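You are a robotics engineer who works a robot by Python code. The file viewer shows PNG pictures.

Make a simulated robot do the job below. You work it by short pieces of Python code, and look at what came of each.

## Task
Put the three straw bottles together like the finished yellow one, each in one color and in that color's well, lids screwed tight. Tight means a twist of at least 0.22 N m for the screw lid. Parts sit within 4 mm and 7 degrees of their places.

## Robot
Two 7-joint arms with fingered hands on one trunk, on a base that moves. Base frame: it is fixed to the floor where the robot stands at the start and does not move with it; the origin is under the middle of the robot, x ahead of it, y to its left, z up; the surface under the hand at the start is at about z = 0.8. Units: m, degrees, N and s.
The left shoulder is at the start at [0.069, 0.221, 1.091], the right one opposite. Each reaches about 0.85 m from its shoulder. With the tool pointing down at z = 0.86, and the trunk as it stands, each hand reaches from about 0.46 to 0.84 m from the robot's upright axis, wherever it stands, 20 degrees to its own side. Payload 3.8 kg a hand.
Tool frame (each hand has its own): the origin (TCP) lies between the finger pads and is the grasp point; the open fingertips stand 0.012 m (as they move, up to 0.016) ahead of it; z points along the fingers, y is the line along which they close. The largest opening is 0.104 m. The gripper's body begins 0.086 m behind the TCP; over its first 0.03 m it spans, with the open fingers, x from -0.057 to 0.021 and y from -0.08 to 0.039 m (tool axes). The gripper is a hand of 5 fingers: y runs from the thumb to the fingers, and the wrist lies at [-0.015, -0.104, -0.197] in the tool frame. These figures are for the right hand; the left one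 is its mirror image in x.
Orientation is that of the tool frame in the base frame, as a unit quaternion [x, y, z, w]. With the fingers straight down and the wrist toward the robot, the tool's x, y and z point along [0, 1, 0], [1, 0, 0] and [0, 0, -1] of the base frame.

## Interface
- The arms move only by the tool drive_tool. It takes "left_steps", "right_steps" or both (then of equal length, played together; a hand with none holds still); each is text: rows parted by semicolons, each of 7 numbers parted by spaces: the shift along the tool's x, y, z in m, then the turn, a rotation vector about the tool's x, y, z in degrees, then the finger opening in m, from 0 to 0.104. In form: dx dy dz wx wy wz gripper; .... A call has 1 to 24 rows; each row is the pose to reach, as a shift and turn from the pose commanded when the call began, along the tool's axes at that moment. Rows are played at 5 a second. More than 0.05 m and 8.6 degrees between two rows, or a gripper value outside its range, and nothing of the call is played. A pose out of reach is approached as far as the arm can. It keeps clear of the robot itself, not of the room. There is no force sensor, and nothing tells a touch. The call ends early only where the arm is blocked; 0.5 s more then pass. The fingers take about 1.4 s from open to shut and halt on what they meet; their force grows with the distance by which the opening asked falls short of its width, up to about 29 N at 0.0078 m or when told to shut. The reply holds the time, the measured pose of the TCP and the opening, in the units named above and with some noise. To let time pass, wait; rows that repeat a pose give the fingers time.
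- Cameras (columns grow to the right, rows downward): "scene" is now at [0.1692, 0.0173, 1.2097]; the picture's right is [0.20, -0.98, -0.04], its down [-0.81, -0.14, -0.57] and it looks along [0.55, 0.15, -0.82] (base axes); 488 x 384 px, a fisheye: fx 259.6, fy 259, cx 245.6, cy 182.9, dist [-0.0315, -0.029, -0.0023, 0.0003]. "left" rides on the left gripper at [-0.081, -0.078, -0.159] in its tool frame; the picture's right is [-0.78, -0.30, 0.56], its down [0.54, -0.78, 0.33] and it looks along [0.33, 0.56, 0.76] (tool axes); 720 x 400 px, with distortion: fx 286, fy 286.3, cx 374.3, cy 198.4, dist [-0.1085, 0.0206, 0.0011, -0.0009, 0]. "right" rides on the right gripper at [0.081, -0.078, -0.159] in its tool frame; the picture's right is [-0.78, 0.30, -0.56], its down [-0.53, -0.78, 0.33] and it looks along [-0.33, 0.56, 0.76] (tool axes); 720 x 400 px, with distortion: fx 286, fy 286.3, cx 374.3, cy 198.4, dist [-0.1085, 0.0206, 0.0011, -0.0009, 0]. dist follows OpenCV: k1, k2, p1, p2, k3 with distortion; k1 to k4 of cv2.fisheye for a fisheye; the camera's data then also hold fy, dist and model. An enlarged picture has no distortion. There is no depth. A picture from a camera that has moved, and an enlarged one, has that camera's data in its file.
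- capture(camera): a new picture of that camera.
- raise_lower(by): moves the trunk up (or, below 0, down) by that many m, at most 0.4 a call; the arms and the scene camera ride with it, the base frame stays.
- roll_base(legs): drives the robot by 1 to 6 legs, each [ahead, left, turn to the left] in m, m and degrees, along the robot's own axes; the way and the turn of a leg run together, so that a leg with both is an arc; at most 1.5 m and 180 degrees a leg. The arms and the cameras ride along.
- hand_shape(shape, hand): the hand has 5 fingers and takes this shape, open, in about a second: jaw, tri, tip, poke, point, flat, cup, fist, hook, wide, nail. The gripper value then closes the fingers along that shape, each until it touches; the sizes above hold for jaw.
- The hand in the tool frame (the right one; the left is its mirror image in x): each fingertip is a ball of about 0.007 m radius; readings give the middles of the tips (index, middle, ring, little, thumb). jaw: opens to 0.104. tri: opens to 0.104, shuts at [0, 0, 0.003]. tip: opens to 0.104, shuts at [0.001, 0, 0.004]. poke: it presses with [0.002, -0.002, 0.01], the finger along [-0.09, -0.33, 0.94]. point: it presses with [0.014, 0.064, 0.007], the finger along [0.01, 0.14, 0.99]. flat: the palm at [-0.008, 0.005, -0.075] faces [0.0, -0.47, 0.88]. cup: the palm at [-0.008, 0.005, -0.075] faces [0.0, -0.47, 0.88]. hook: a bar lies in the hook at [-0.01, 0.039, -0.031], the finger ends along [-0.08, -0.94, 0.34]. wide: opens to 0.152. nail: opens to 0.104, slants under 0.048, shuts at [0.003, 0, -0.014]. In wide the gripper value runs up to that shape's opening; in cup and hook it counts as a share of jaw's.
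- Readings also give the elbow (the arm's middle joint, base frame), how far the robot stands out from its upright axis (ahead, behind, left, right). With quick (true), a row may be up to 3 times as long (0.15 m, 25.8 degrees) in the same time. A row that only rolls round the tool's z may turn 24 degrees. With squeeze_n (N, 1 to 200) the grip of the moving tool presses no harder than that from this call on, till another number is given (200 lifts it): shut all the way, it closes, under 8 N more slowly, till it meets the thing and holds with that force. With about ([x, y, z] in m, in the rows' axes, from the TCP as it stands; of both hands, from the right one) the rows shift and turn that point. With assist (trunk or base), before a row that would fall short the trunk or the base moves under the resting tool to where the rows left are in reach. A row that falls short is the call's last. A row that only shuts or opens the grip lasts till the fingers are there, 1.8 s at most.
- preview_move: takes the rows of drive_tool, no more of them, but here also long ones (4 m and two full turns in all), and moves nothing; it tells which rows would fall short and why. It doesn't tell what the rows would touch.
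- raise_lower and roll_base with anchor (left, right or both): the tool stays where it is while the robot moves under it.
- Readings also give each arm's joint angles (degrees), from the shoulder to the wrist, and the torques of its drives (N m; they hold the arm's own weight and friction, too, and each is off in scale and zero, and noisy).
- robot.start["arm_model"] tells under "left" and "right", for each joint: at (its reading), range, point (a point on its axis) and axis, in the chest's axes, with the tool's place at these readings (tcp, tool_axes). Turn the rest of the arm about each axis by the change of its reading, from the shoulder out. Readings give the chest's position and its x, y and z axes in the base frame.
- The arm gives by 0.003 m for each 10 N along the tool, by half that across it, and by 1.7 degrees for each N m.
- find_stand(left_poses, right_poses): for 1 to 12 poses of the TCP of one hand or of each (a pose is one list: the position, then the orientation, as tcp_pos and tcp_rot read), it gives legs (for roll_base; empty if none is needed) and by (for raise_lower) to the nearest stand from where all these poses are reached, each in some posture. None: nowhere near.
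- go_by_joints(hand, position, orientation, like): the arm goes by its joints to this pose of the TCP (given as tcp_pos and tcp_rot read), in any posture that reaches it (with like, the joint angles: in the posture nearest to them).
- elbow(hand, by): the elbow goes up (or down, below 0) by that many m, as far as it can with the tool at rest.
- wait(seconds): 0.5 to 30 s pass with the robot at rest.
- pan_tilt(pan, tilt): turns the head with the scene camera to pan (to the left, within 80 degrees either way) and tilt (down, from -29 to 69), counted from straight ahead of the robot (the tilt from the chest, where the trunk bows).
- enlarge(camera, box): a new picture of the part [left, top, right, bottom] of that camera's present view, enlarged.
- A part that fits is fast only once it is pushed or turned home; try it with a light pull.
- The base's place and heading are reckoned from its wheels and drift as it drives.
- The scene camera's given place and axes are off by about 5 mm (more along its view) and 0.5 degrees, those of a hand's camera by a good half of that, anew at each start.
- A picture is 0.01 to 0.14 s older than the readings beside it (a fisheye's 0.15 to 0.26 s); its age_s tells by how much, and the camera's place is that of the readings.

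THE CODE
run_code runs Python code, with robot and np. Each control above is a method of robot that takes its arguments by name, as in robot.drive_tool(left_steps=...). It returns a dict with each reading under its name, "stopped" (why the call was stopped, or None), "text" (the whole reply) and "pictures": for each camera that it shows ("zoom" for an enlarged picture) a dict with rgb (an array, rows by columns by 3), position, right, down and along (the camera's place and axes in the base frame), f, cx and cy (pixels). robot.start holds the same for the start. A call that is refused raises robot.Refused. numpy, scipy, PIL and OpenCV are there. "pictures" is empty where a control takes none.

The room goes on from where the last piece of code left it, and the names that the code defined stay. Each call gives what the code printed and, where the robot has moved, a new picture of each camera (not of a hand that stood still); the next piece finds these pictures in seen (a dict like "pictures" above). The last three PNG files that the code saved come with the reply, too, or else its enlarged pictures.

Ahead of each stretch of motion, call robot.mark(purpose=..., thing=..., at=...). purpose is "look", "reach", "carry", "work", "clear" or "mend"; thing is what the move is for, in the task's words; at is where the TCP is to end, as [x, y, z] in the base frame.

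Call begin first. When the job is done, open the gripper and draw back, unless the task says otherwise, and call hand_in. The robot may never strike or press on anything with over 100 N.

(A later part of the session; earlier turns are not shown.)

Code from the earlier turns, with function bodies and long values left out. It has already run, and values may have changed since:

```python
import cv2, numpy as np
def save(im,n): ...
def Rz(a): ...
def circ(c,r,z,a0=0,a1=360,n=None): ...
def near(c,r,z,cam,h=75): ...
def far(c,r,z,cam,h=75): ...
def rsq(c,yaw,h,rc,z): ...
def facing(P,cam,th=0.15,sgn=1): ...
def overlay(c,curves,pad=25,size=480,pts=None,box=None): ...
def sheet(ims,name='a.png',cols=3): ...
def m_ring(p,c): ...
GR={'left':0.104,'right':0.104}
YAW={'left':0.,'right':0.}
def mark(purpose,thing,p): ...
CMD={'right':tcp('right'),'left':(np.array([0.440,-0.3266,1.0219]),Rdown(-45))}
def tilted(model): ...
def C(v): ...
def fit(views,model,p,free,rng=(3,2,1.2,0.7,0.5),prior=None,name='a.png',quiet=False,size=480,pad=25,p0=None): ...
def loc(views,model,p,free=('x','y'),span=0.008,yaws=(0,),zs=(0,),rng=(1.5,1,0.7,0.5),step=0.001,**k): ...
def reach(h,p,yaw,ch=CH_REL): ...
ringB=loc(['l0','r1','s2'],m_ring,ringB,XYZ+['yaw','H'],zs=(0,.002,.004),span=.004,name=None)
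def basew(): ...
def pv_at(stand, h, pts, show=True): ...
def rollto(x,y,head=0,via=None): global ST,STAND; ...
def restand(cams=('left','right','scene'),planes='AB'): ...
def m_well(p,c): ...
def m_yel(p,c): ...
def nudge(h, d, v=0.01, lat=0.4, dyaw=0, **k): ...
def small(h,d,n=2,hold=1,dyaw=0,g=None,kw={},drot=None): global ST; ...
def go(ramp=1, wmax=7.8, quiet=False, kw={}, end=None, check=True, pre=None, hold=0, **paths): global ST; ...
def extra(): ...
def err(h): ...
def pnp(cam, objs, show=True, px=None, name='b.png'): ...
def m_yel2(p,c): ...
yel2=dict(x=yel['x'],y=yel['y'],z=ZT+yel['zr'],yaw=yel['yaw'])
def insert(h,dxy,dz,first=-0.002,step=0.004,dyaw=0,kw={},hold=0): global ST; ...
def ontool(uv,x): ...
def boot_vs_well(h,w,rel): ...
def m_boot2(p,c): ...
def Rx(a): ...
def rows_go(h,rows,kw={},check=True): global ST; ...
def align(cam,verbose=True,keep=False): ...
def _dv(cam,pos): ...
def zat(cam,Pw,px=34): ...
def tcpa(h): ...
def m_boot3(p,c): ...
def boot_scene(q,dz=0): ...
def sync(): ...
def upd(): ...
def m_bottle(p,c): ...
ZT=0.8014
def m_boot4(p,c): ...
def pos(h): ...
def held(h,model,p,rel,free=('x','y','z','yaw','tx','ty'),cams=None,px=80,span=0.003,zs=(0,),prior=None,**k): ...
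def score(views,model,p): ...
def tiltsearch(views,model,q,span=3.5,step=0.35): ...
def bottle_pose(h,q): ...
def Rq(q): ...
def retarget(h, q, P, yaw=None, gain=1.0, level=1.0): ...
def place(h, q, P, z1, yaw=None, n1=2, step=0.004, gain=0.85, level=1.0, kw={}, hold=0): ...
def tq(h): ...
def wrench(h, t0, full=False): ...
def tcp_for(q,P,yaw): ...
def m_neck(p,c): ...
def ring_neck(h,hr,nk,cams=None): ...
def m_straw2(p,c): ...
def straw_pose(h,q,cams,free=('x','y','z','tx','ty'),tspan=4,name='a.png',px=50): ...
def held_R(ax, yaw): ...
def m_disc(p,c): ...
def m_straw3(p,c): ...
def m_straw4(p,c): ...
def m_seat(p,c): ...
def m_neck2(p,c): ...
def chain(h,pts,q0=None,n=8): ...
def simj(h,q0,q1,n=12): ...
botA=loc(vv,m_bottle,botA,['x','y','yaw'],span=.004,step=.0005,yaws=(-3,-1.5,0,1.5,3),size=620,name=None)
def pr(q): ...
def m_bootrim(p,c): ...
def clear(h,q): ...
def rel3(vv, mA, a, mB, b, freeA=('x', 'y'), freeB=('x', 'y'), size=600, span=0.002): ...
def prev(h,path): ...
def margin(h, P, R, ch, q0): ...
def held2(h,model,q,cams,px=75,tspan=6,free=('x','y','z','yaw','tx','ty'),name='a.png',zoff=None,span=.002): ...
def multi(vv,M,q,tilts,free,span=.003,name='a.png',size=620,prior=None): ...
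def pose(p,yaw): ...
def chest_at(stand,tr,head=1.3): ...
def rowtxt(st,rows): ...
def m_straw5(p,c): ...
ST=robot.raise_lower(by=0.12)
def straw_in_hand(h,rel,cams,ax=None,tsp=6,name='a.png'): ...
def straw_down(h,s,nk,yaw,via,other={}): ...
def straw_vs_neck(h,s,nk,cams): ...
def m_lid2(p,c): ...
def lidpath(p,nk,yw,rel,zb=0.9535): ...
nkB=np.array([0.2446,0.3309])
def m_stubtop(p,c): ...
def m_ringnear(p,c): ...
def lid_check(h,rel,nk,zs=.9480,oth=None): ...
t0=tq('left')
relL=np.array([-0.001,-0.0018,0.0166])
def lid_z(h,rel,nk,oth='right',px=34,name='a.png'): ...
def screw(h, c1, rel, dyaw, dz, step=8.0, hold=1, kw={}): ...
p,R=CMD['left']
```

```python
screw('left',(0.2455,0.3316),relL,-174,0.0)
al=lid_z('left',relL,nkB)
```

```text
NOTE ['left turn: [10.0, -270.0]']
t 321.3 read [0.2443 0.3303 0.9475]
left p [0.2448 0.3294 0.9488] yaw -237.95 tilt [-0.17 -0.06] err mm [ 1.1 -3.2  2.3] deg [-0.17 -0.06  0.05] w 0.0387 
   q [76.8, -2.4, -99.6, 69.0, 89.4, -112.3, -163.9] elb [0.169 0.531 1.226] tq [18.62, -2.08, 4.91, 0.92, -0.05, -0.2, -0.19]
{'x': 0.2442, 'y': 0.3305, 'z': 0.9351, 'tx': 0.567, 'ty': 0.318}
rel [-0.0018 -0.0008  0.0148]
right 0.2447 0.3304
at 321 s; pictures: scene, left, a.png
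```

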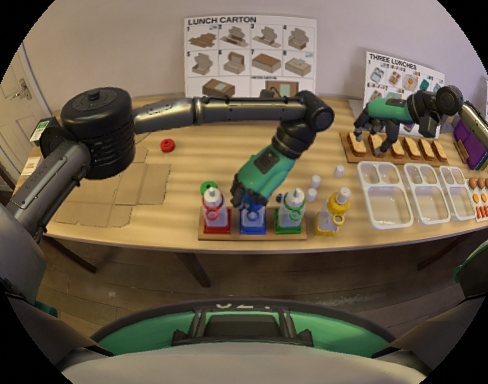

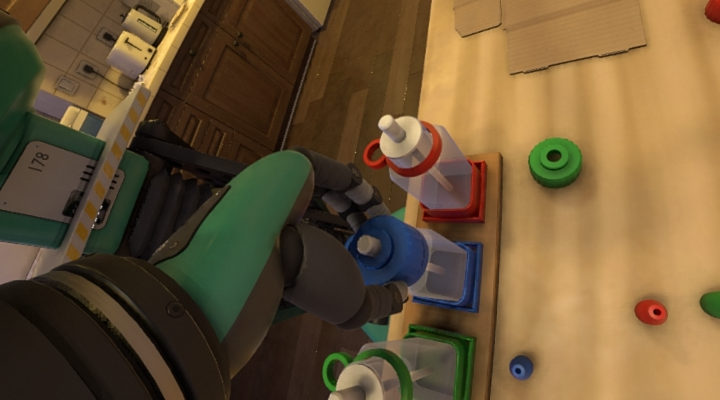

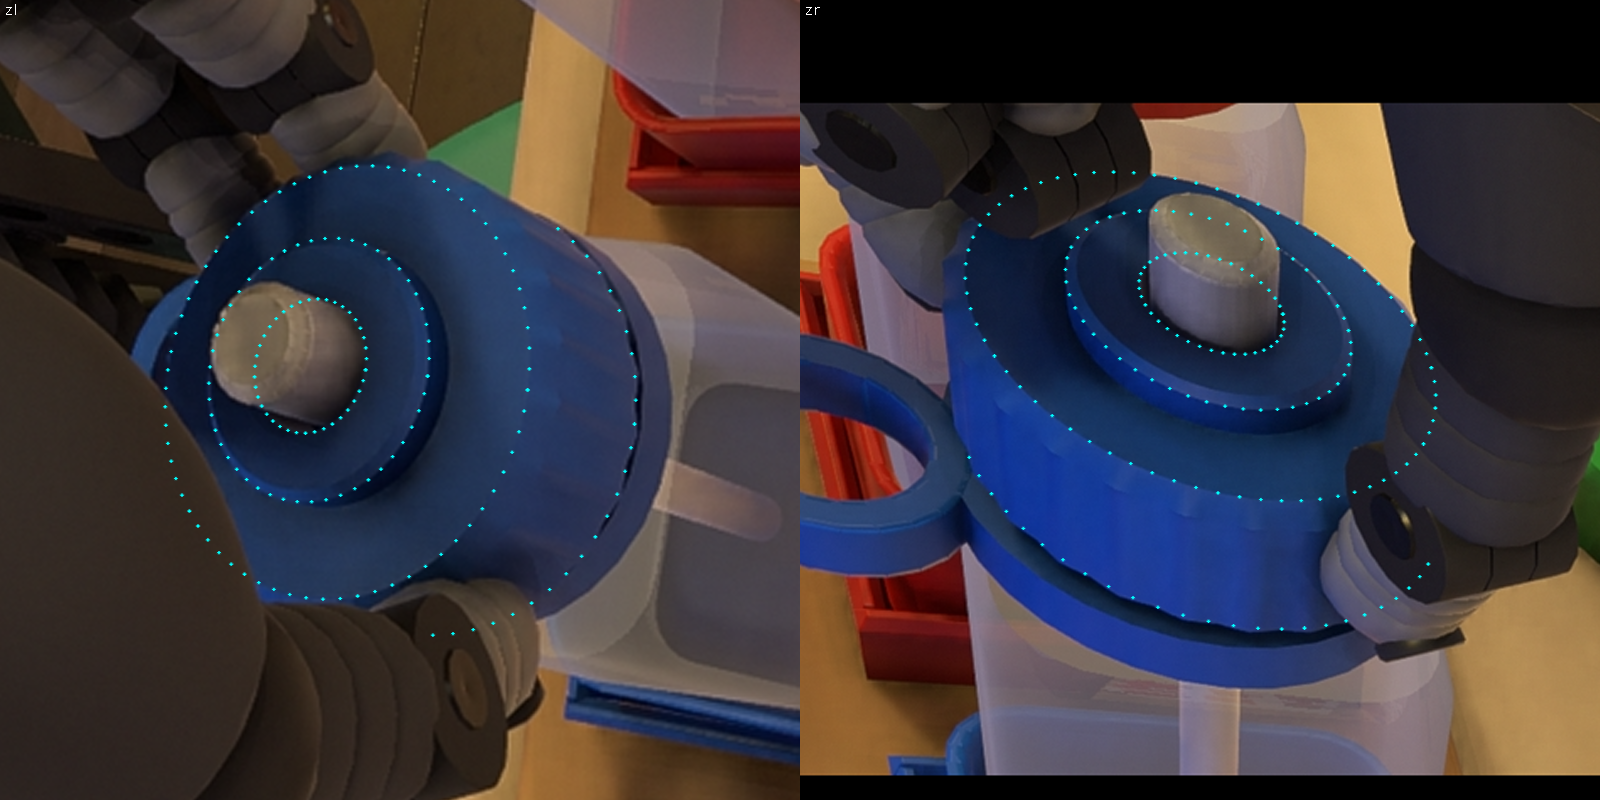

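```python
for c in ('left','right','scene'):align(c)
vv=[zat(c,[*nkB,.945],px) for c,px in(('left',75),('right',34),('scene',22))]
a=fit(vv,tilted(m_lid2),dict(al,z=.934),['x','y','z','tx','ty'],rng=(1.5,1,.7,.5),name=None,size=600,pad=50);ims=list(a['_ims'])
pr(yel2)
def m_lidy(p,c):
    xy=np.array([p['x'],p['y']]);z=p['z']
    return [near(xy,.0223,z+.0202,c,110),near(xy,.0243,z,c,70),near(xy,.0134,z+.0242,c,60)]
vy=[zat(c,[.2353,.1368,.93],px) for c,px in(('right',36),('scene',22))]
y_=loc(vy,m_lidy,dict(x=yel2['x'],y=yel2['y'],z=ZT+.117),['x','y','z'],span=.002,step=.0005,zs=(-.002,-.001,0,.001,.002),name=None,size=600,pad=50);ims+=y_['_ims']
r_=loc(vy,m_ring,dict(ringB,x=y_['x'],y=y_['y'],z=ZT+.109,yaw=180),['x','y','z','yaw'],span=.002,step=.0005,zs=(-.001,0,.001),yaws=(-3,0,3),name=None,size=600);ims+=r_['_ims'][:1]
r2=loc(vv[1:],m_ring,dict(ringB,x=.2435,y=.332,z=.922,yaw=180),['x','y','z','yaw'],span=.002,step=.0005,zs=(-.001,0,.001),yaws=(-6,-3,0,3),name=None,size=600)
sheet(ims)
```

```text
align left mm [-2.1  -1.05  0.85] deg [ 0.005 -0.123 -0.068] nA 0 {'spR': 0.1, 'spB': 0.0, 'lidG': 0.2}
align right mm [ 0.68 -0.33  0.88] deg [-0.038 -0.192  0.126] nA 67 {'spG': 0.4, 'spR': 0.3, 'spB': 0.2, 'lidG': 0.1, 'lidR': 0.7, 'cap0': 0.3, 'cap1': 0.1, 'cap2': 0.1}
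align scene mm [-0.4  -0.79  0.24] deg [-0.052 -0.068 -0.096] nA 74 {'spG': 0.4, 'spR': 4.6, 'spB': 0.3, 'lidG': 0.3, 'lidR': 0.6, 'yel2': 0.4, 'cap0': 0.5, 'cap1': 0.2, 'cap2': 0.0}
{'x': 0.2445, 'y': 0.3303, 'z': 0.9354, 'tx': 0.5561, 'ty': 0.4126} n 381 med mm 0.11
{'x': 0.2353, 'y': 0.1368, 'z': 0.9173, 'yaw': 174.6177}
{'x': 0.2354, 'y': 0.1361, 'z': 0.9188} n 124 med mm 0.14
{'x': 0.2359, 'y': 0.1377, 'z': 0.9098, 'yaw': 176.6465} n 339 med mm 0.12
{'x': 0.2433, 'y': 0.3313, 'z': 0.9225, 'yaw': 177.5438} n 419 med mm 0.12
at 321 s; pictures: a.png
```

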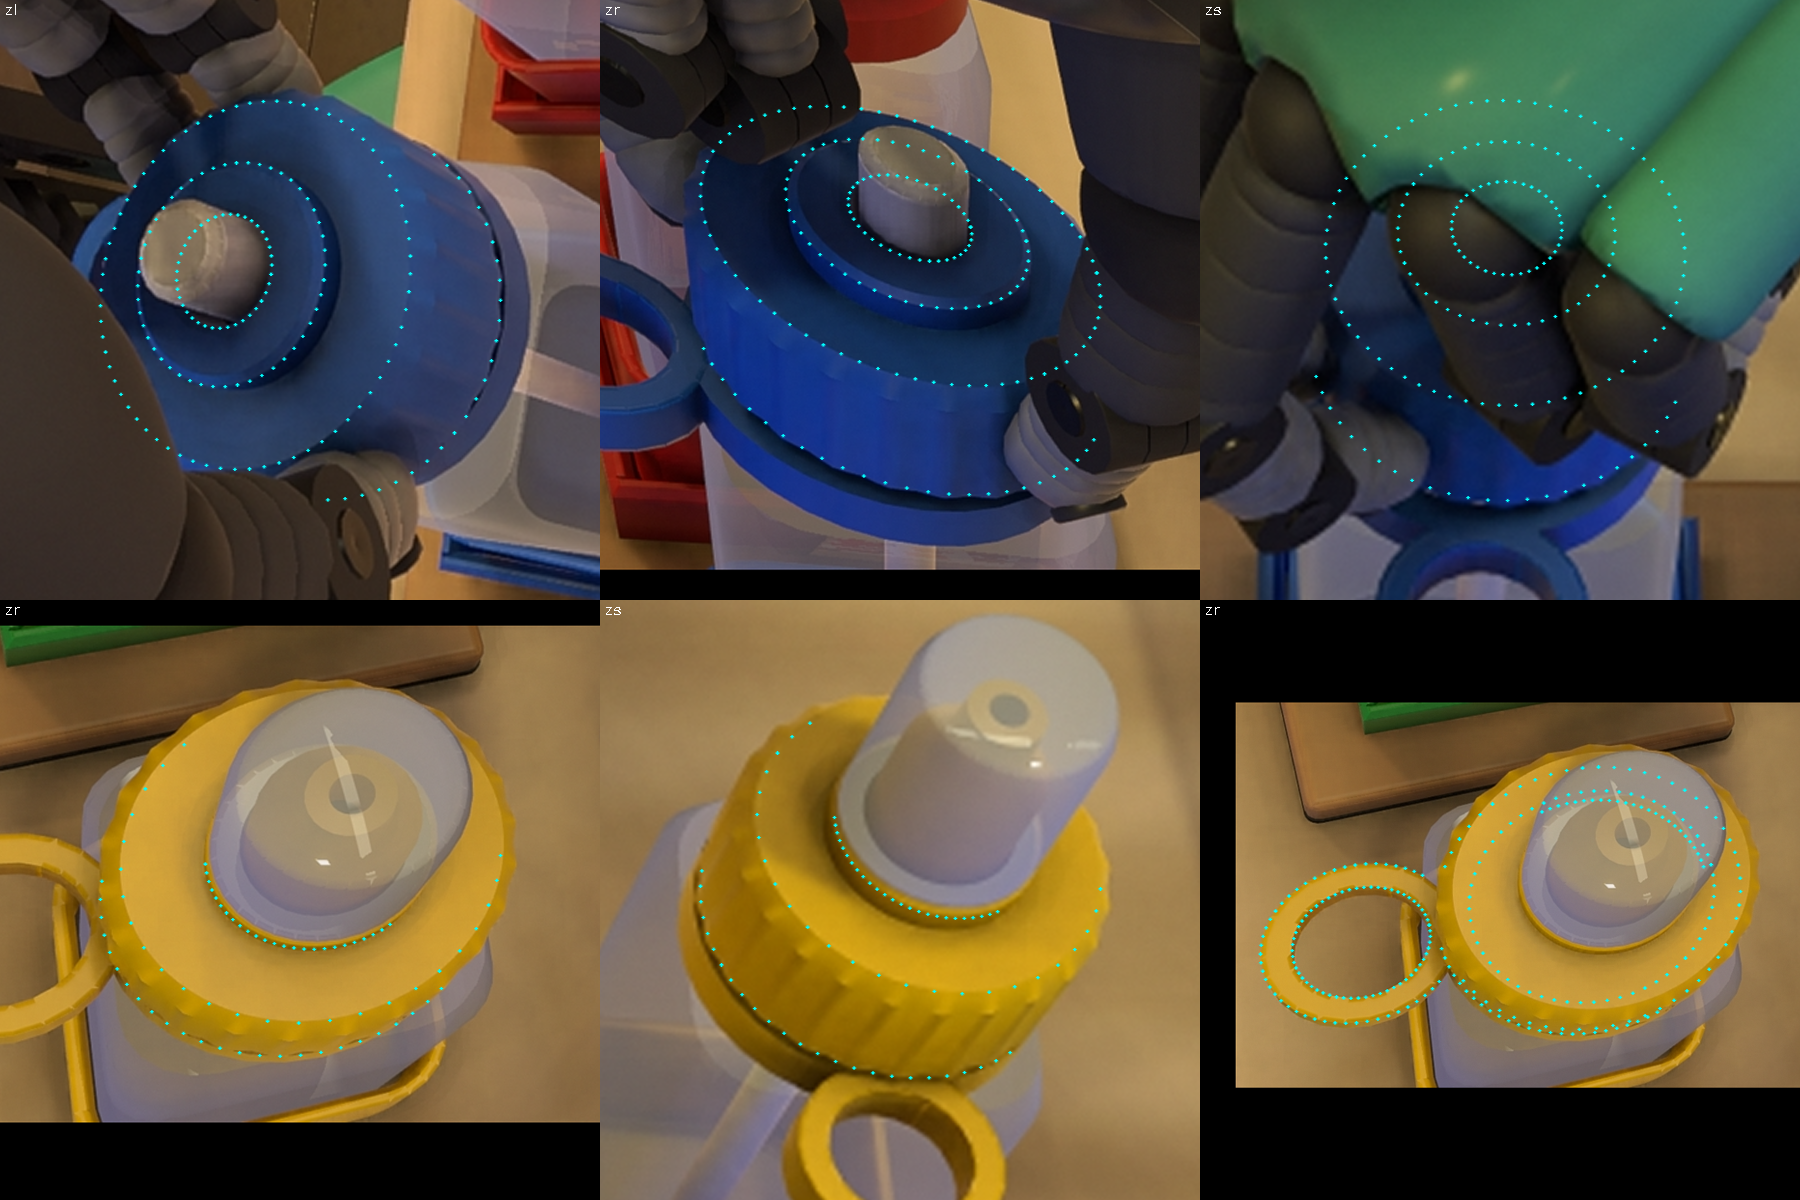

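```python
def roll_rows(p,R,dyaw,step,g):
    n=int(np.ceil(abs(dyaw)/step));return [(p,Rz(np.radians(dyaw*k/n))@R,g) for k in range(1,n+1)]
def rewind(h,c,zgrip,dyaw,go_=0.062,step=22.5,relief=0.002,sq=None):
    p,R=CMD[h];p1=p+[0,0,relief];p2=np.array([*c,zgrip])
    rows=[(p1,R,GR[h]),(p1,R,go_),(p2,R,go_)]+roll_rows(p2,R,dyaw,step,go_);rows+=[rows[-1],(p2,rows[-1][1],0)]
    rows_go(h,rows,{} if sq is None else dict(squeeze_n=sq));YAW[h]+=dyaw;print(ST[h+'_fingertips'])
rewind('left',(0.2457,0.3322),0.9505,268)
al=lid_z('left',np.array([0,-.001,.0165]),nkB)
```

```text
NOTE ['left turn: [280.0, 0.0]']
t 327.1 read [0.245  0.3303 0.9509]
left p [0.2451 0.3311 0.95  ] yaw -330.19 tilt [ 0.15 -0.07] err mm [-0.6 -1.1 -0.5] deg [ 0.15 -0.07 -0.19] w 0.0415 
   q [46.9, 14.2, -78.8, 108.4, 11.9, -113.7, 103.9] elb [0.097 0.615 1.106] tq [14.49, -3.74, 5.26, 4.58, -0.68, -0.15, -0.05]
[[-0.0089, 0.0264, 0.0044], [0.0094, 0.0274, 0.0041], [0.0249, -0.0071, -0.057], [0.0358, -0.008, -0.0626], [-0.0001, -0.03, 0.0032]]
{'x': 0.2436, 'y': 0.3291, 'z': 0.9358, 'tx': 0.213, 'ty': -0.3027}
rel [-0.0016 -0.0012  0.0159]
right 0.2445 0.3295
at 327 s; pictures: scene, left, a.png
```

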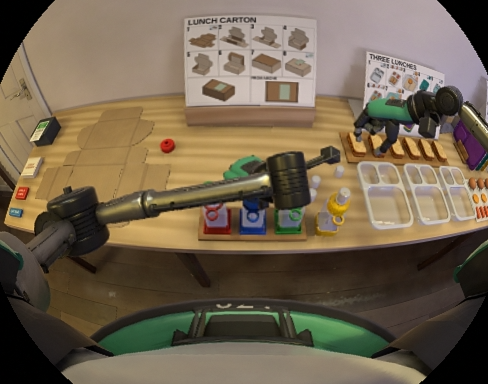

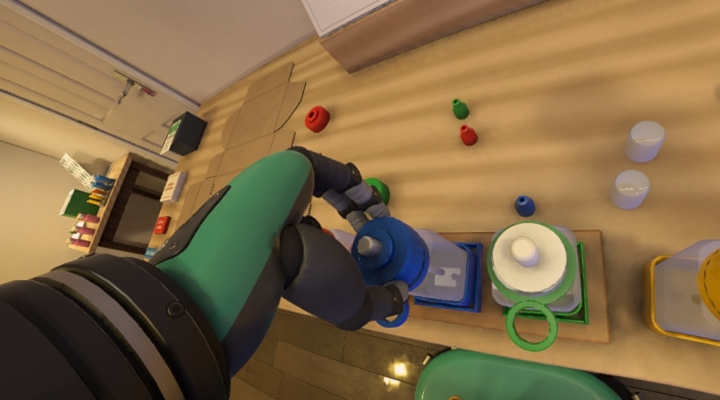

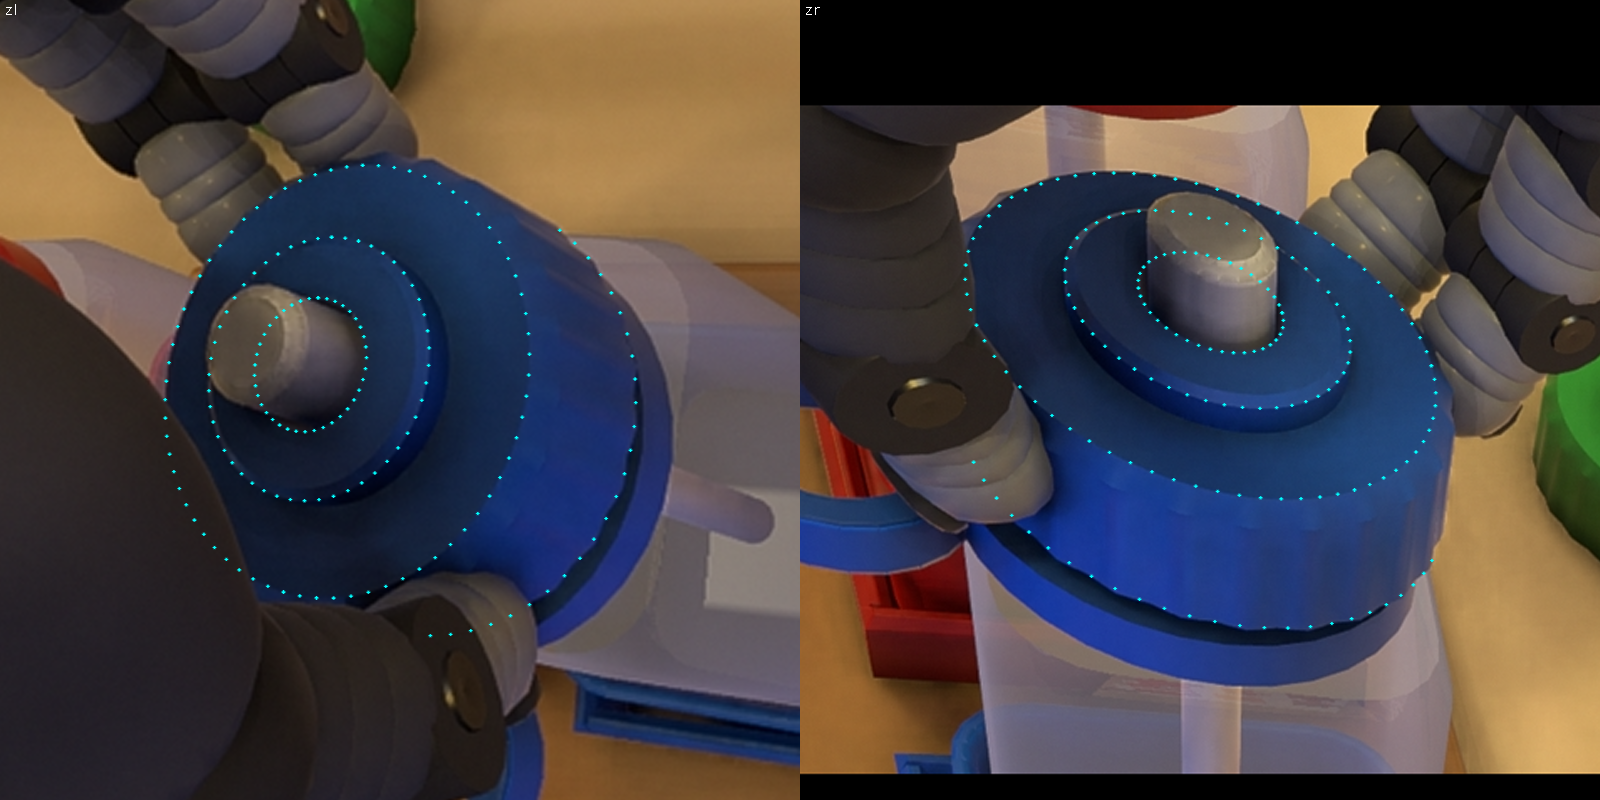

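```python
def gap(nk,cam='right',px=34,z=0.934,show=True):
    v=zat(cam,[*nk,.935],px)
    a=multi([v],m_lid2,dict(x=nk[0],y=nk[1],z=z,H=.025),[(0,0)],['x','y'],name=None,span=.005,size=600)
    def mr(p,c):
        xy=np.array([p['x'],p['y']]);zt=p['z']+.0075;l=xy+.0352*np.array([np.cos(np.radians(p['yaw'])),np.sin(np.radians(p['yaw']))])
        return [near(xy,.0246,p['z'],c,50),circ(l,.0094,zt,n=40),circ(l,.0135,zt,p['yaw']-120,p['yaw']+120,n=40)]
    r=loc([v],mr,dict(x=nk[0],y=nk[1],z=.9222,yaw=178),['x','y','yaw'],span=.004,step=.0005,yaws=(-9,-6,-3,0,3),name=None,quiet=True)
    c=C(v);d=np.array([a['x'],a['y'],z+.02])-c['position'];s=d[:2]/-d[2];e=np.array([a['x']-r['x'],a['y']-r['y']])
    print('lid %.4f %.4f ring %.4f %.4f yaw %.1f'%(a['x'],a['y'],r['x'],r['y'],r['yaw']),'lid z %.4f'%(z+e@s/(s@s)))
    return overlay(c,m_lid2(a,c)+mr(r,c),size=700,pad=15)
i0=gap(nkB)
def stroke(h,dyaw,dz,step=15,hold=1):
    p,R=CMD[h];p1=p+[0,0,dz];rows=([(p1,R,GR[h])] if dz else [])+roll_rows(p1,R,dyaw,step,GR[h]);rows+=[rows[-1]]*hold
    rows_go(h,rows);YAW[h]+=dyaw
YAW['left']=30
stroke('left',-135,-0.003)
i1=gap(nkB);sheet([i0,i1])
```

```text
lid 0.2447 0.3309 ring 0.2428 0.3314 yaw 177.8 lid z 0.9338
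  NOTE ['left turn: [140.0, -190.0]']
t 329.6 read [0.247  0.3288 0.9486]
left p [0.2452 0.3299 0.9484] yaw -105.02 tilt [-0.3  -0.19] err mm [-0.5 -2.3  0.9] deg [-0.3  -0.19 -0.02] w 0.0407 
   q [69.3, 33.6, -89.8, 97.8, 98.6, -54.0, -51.3] elb [0.126 0.707 1.206] tq [17.52, -0.04, 6.91, 1.26, 0.14, 0.24, -0.25]
lid 0.2451 0.3260 ring 0.2436 0.3325 yaw 175.5 lid z 0.9275
at 330 s; pictures: scene, left, a.png
```

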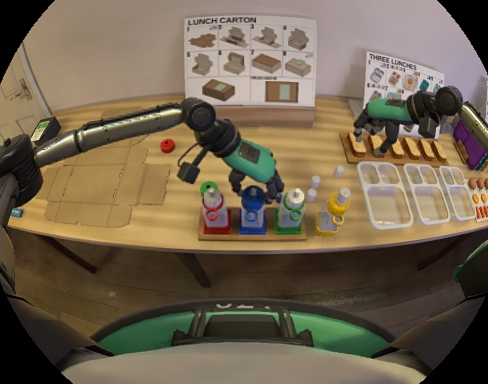

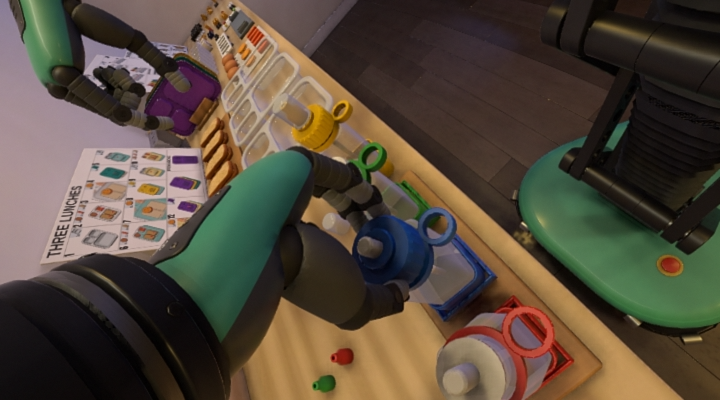

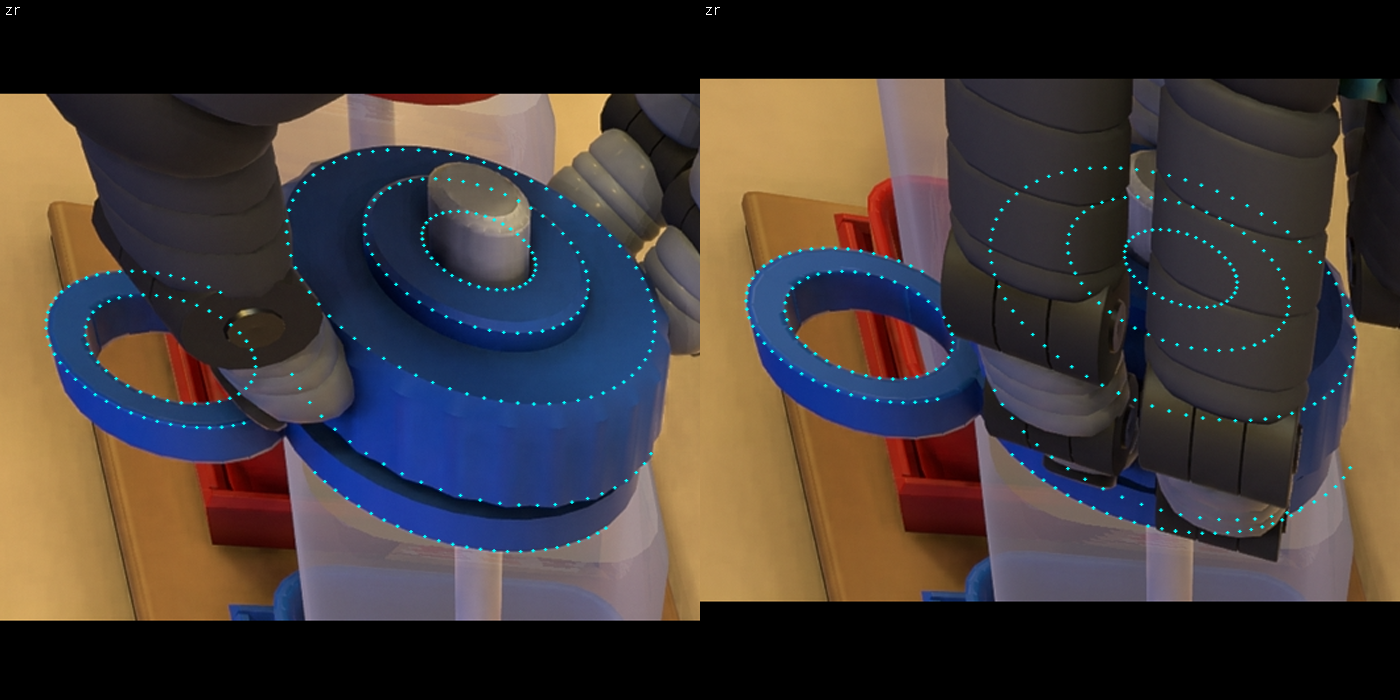

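```python
def state(h,nk,rel,zl=.933,cams=None):
    cams=cams or (h,'scene')
    for c in cams:align(c,False)
    P,R=tcpa(h);o=P+R@rel
    vv=[zat(c,[*nk,.945],75 if c==h else (22 if c=='scene' else 34)) for c in cams]
    a=multi(vv,tilted(m_lid2),dict(x=o[0],y=o[1],z=o[2],H=.025),[(0,0)],['x','y','z','tx','ty'],name=None,prior=dict(tx=3,ty=3,z=.003),size=480);pr({k:a[k] for k in('x','y','z','tx','ty')})
    st=loc(vv,lambda p,c:[circ([p['x'],p['y']],.0047,p['z'],n=30),far([p['x'],p['y']],.006,p['z']-.0013,c,80)],dict(x=a['x'],y=a['y'],z=.9705),['x','y','z'],span=.001,step=.0005,zs=(-.001,0,.001),name=None,quiet=True,rng=(.7,.5))
    print('stub top %.4f %.4f %.4f  over lid bottom %.1f mm'%(st['x'],st['y'],st['z'],(st['z']-a['z'])*1e3))
    vb=[zat(c,[*nk,.87],70 if c==h else (24 if c=='scene' else 40)) for c in cams]
    b=loc(vb,tilted(lambda p,c:m_bottle(p,c)[3:]),dict(botA,x=nk[0],y=nk[1],z=.8165,yaw=-3,z0=.032,tx=0,ty=0),['x','y','yaw','tx','ty'],span=.002,step=.0005,yaws=(-6,-4,-2,0,2,4),name=None,size=480,prior=dict(tx=2,ty=2))
    sheet(a['_ims']+b['_ims'],cols=4 if len(cams)==2 else 3);return a,b
a,b=state('left',nkB,np.array([-.0016,-.0012,.0159]))
```

```text
{'x': 0.2435, 'y': 0.3313, 'z': 0.9341, 'tx': 0.0423, 'ty': 0.5653}
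stub top 0.2441 0.3322 0.9713  over lid bottom 37.2 mm
{'x': 0.2426, 'y': 0.3312, 'yaw': -1.9369, 'tx': -0.4057, 'ty': 0.2494} n 159 med mm 0.11
at 330 s; pictures: a.png
```

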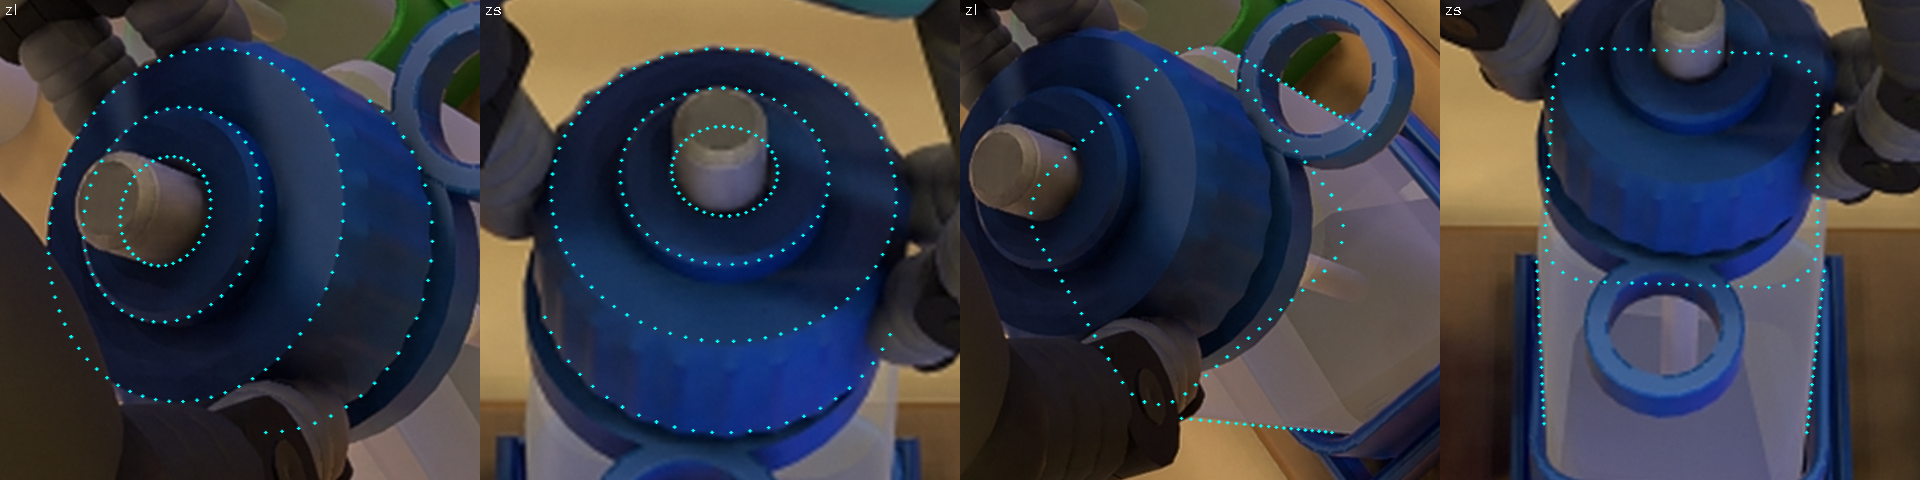

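```python
v=zat('scene',[*nkB,.86],22);v2=zat('left',[*nkB,.85],50)
sheet([cv2.resize(v['rgb'],(800,800),interpolation=cv2.INTER_CUBIC),cv2.resize(v2['rgb'],(1440,800),interpolation=cv2.INTER_CUBIC)[:,200:1200]])
print([round(float(tq('left')[6]),2)])
```

```text
[-0.25]
at 330 s; pictures: a.png
```

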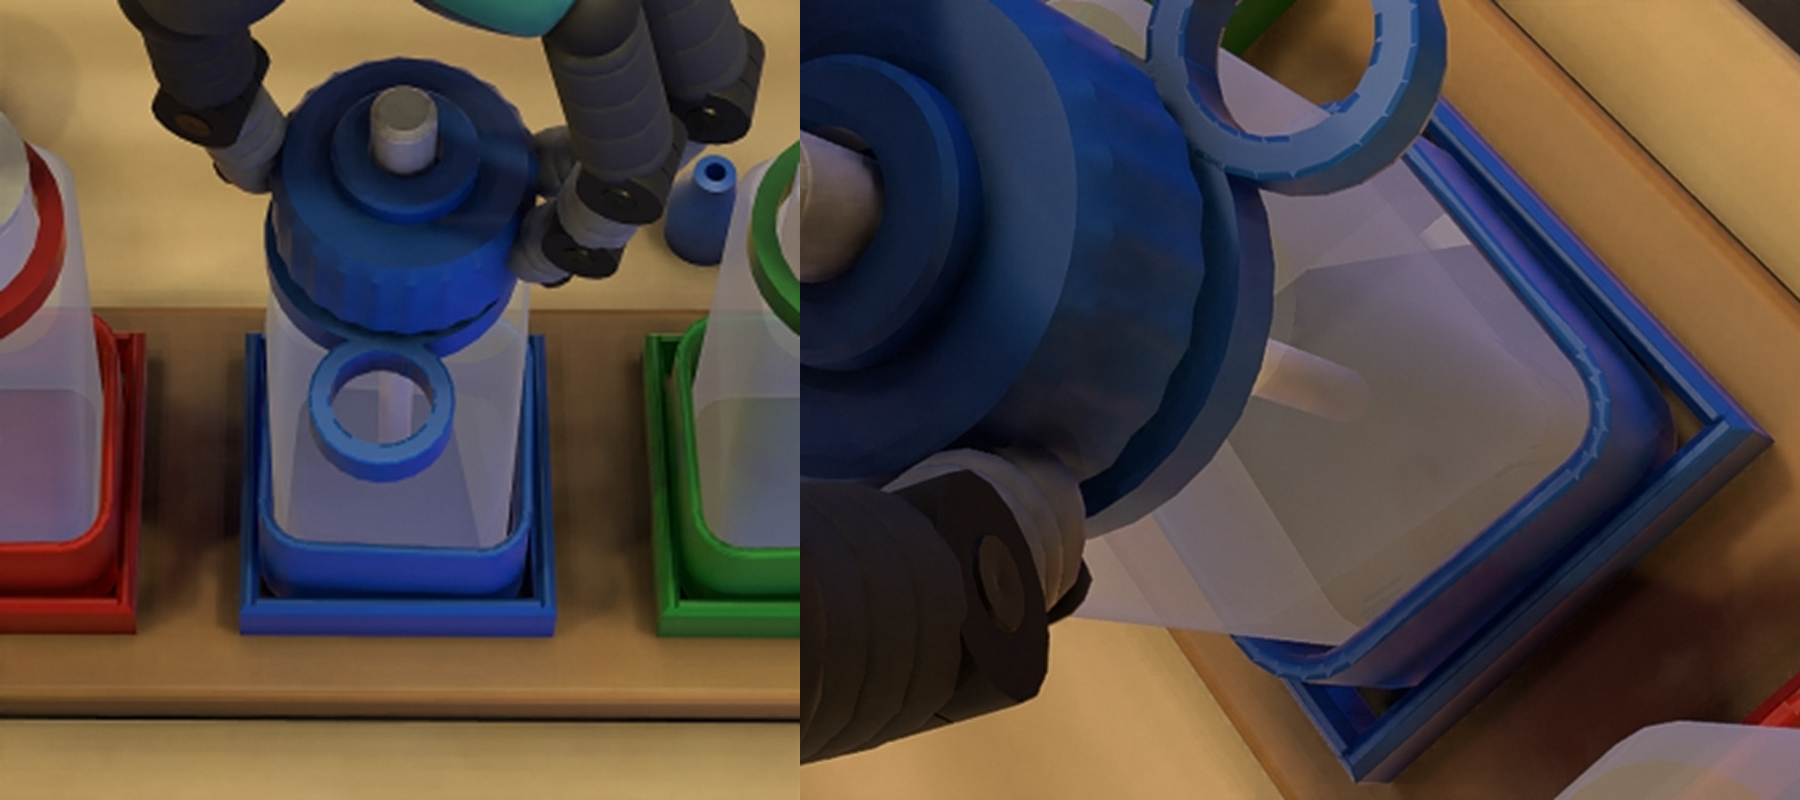

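```python
stroke('left',-135,-0.001)
i1=gap(nkB);save(i1,'b.png')
a,b=state('left',nkB,np.array([-.0016,-.0012,.0155]),cams=('left','right'))
v=zat('scene',[*nkB,.86],22);save(cv2.resize(v['rgb'],(700,700),interpolation=cv2.INTER_CUBIC),'c.png')
```

```text
NOTE ['left turn: [10.0, -270.0]']
t 332.1 read [0.2457 0.3305 0.9469]
left p [0.2458 0.331  0.9488] yaw -240.03 tilt [0.2  0.19] err mm [ 0.1 -1.2  2.3] deg [ 0.2   0.19 -0.03] w 0.0402 
   q [77.8, -3.0, -101.1, 68.7, 90.0, -112.0, -165.8] elb [0.167 0.531 1.23 ] tq [19.63, -1.16, 5.39, 0.2, -0.24, -0.61, -0.15]
lid 0.2453 0.3291 ring 0.2446 0.3320 yaw 175.6 lid z 0.9312
{'x': 0.2454, 'y': 0.3304, 'z': 0.9336, 'tx': 0.3205, 'ty': 0.8729}
stub top 0.2464 0.3307 0.9712  over lid bottom 37.6 mm
{'x': 0.2444, 'y': 0.3297, 'yaw': -4.5942, 'tx': -0.5971, 'ty': -0.018} n 144 med mm 0.10
at 332 s; pictures: scene, left, b.png, a.png, c.png
```

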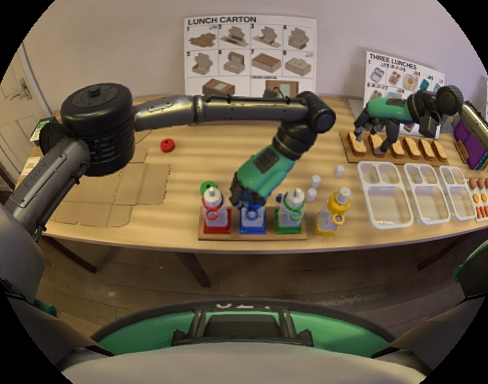

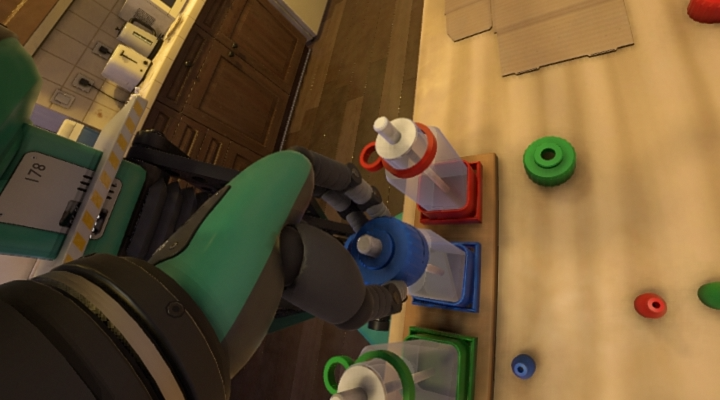

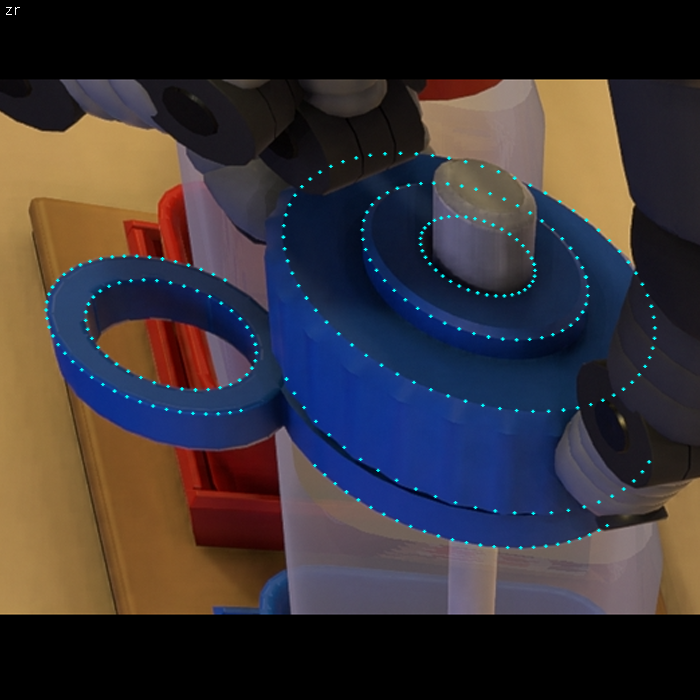

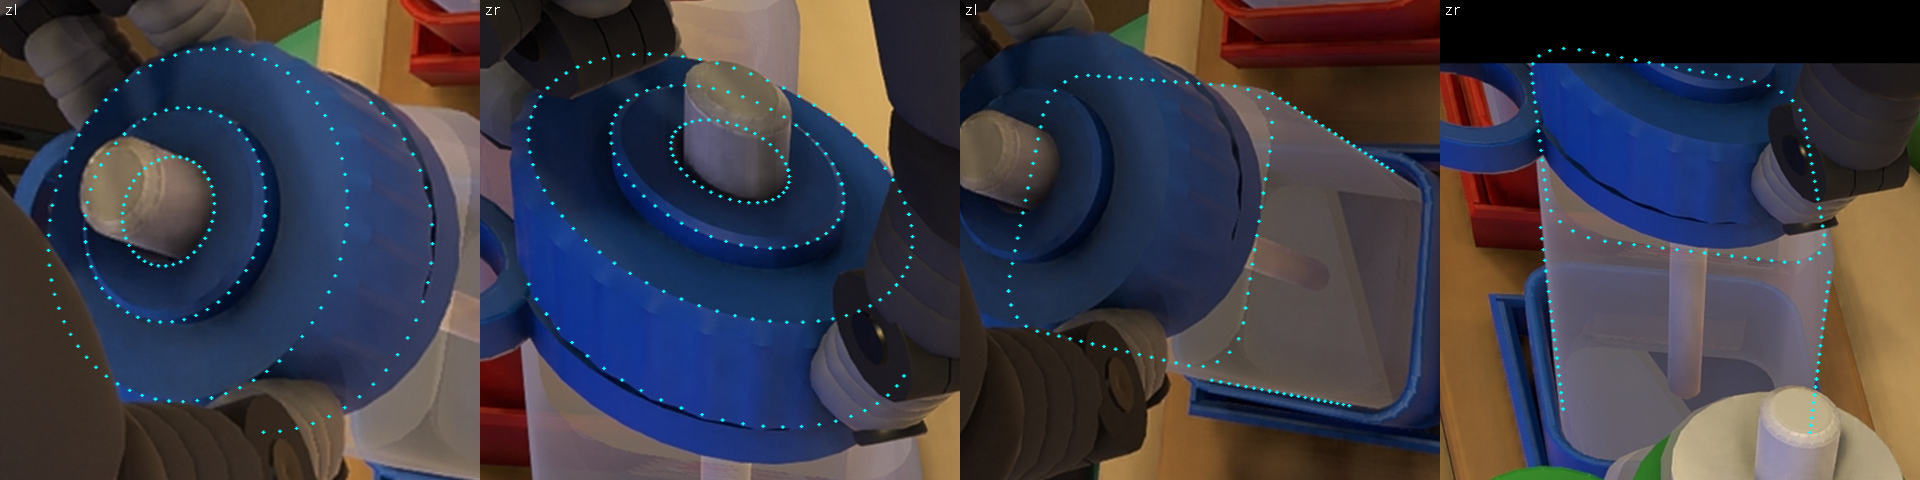

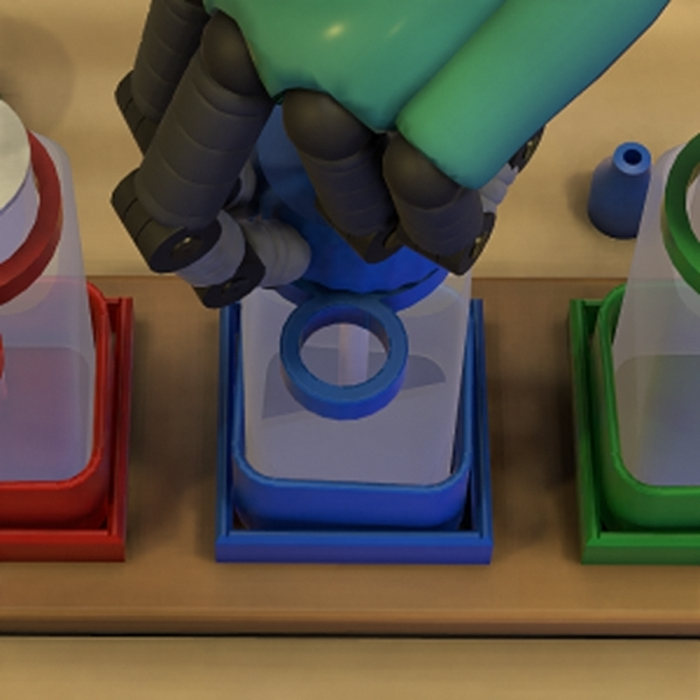

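```python
rewind('left',(0.2457,0.3322),0.9492,270)
YAW['left']=30
stroke('left',-150,-0.003)
a,b=state('left',nkB,np.array([-.0016,-.0012,.0159]))
v=zat('scene',[*nkB,.86],22);save(cv2.resize(v['rgb'],(700,700),interpolation=cv2.INTER_CUBIC),'c.png')
```

```text
NOTE ['left turn: [280.0, -60.0]']
t 338.0 read [0.2469 0.3306 0.9489]
left p [0.2453 0.3306 0.9494] yaw -330.04 tilt [0.19 0.07] err mm [-0.4 -1.6  0.2] deg [ 0.19  0.07 -0.04] w 0.0397 
   q [49.5, 14.6, -80.9, 108.4, 14.8, -113.2, 106.3] elb [0.105 0.617 1.117] tq [14.83, -2.77, 5.56, 4.44, -0.54, -0.12, -0.02]
[[-0.0089, 0.0264, 0.0044], [0.0094, 0.0276, 0.004], [0.0256, -0.007, -0.0558], [0.0355, -0.0085, -0.0629], [-0.0006, -0.0296, 0.0025]]
  NOTE ['left turn: [130.0, -210.0]']
t 340.6 read [0.2456 0.3285 0.9472]
left p [0.2454 0.3301 0.9474] yaw -119.91 tilt [-0.19 -0.03] err mm [-0.3 -2.1  1.2] deg [-0.19 -0.03  0.09] w 0.0384 
   q [70.2, 29.1, -89.8, 90.8, 106.3, -62.7, -68.7] elb [0.137 0.689 1.211] tq [18.41, 0.1, 6.63, 1.11, 0.05, -0.15, -0.2]
{'x': 0.2443, 'y': 0.3324, 'z': 0.9322, 'tx': -0.2693, 'ty': 0.7903}
stub top 0.2454 0.3321 0.9700  over lid bottom 37.9 mm
{'x': 0.2442, 'y': 0.3302, 'yaw': -6.1999, 'tx': -0.5043, 'ty': 0.3143} n 153 med mm 0.12
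at 341 s; pictures: scene, left, a.png, c.png
```

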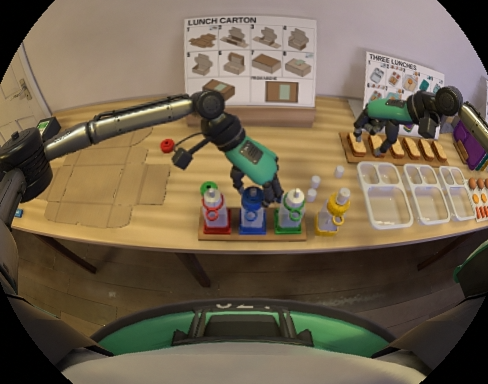

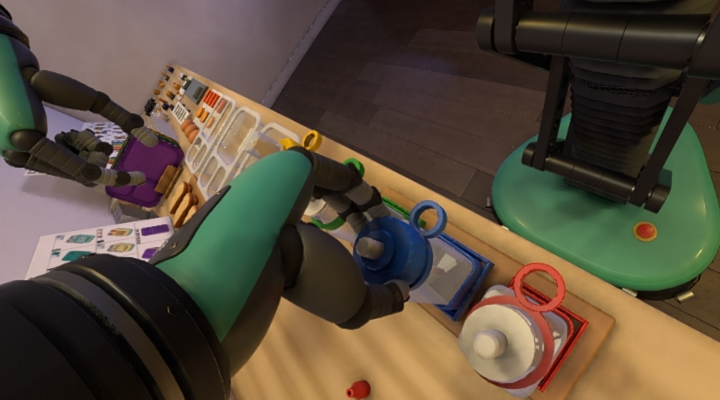

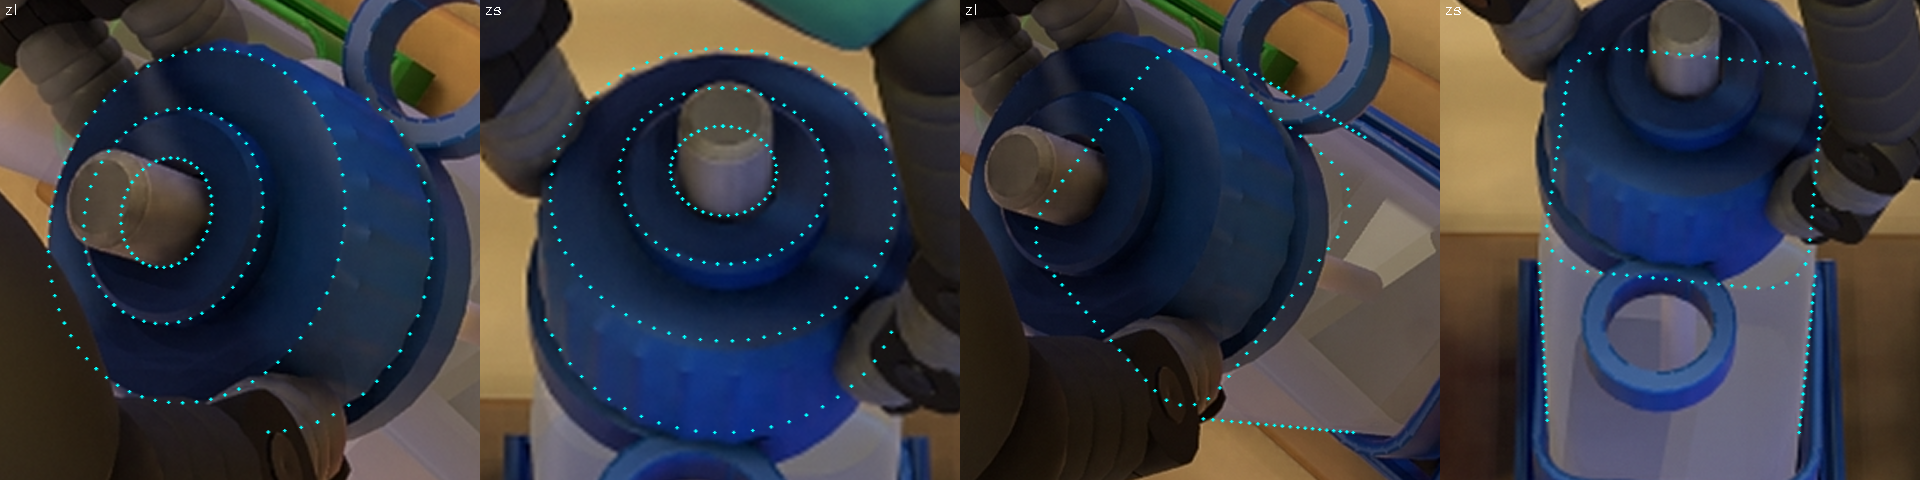

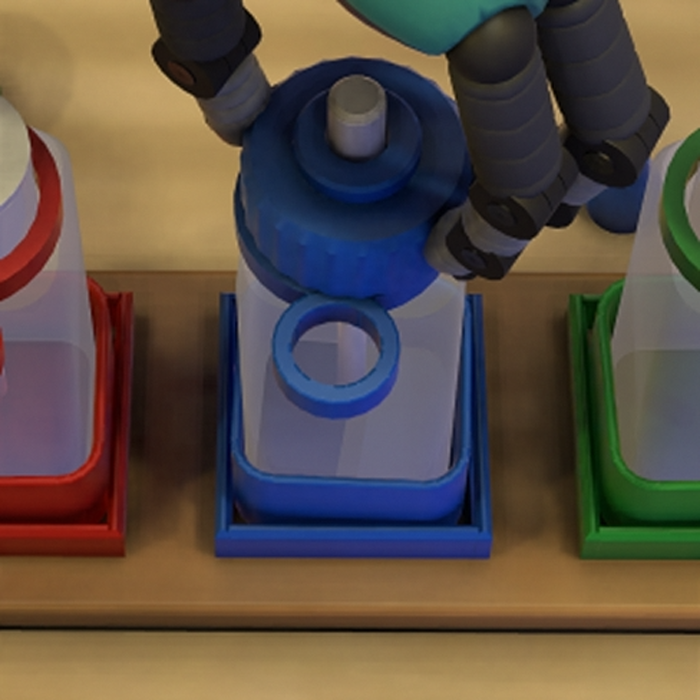

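```python
def m_loop(p,c):
    xy=np.array([p['x'],p['y']]);zt=p['z']+.0075;l=xy+.0352*np.array([np.cos(np.radians(p['yaw'])),np.sin(np.radians(p['yaw']))])
    return [near(xy,.0246,p['z'],c,70),circ(l,.0094,zt,n=40),circ(l,.0135,zt,p['yaw']-120,p['yaw']+120,n=40)]
def m_bootfront(p,c):
    xy=np.array([p['x'],p['y']]);return [facing(rsq(xy,p['yaw'],.0272,.0099,p['z']+.0309),c,0.3),facing(rsq(xy,p['yaw'],.0288,.0115,p['z']+.0300),c,0.3)]
def yaws(nk,name='c.png'):
    v=zat('scene',[*nk,.88],22)
    r=loc([v],m_loop,dict(x=nk[0],y=nk[1],z=.9222,yaw=176),['x','y','yaw'],span=.003,step=.0005,yaws=(-12,-9,-6,-3,0,3,6),name=None,quiet=True)
    bo=loc([v],m_bootfront,dict(x=nk[0],y=nk[1],z=.8128,yaw=-1),['x','y','yaw'],span=.002,step=.0005,yaws=(-4,-3,-2,-1,0,1,2),name=None,quiet=True,rng=(.6,.4))
    print('ring %.4f %.4f yaw %.1f | boot %.4f %.4f yaw %.1f'%(r['x'],r['y'],r['yaw'],bo['x'],bo['y'],bo['yaw']))
    if name:save(overlay(C(v),m_loop(r,C(v))+m_bootfront(bo,C(v)),size=700,pad=60),name)
    return r,bo
yaws(nkB,None)
stroke('left',-60,0,step=10)
yaws(nkB)
```

```text
ring 0.2441 0.3338 yaw 176.0 | boot 0.2448 0.3306 yaw -2.1
  NOTE ['left turn: [70.0, -270.0]']
t 342.2 read [0.245  0.3295 0.9473]
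left p [0.2441 0.3293 0.947 ] yaw -179.25 tilt [-0.3   0.12] err mm [-1.6 -2.9  0.8] deg [-0.29  0.13  0.75] w 0.0383 
   q [74.4, 7.6, -93.4, 66.6, 109.1, -97.1, -120.4] elb [0.166 0.579 1.218] tq [20.93, -0.29, 4.51, -0.3, -0.57, -0.94, -0.51]
ring 0.2450 0.3338 yaw 175.3 | boot 0.2451 0.3299 yaw -2.0
at 342 s; pictures: scene, left, c.png
```

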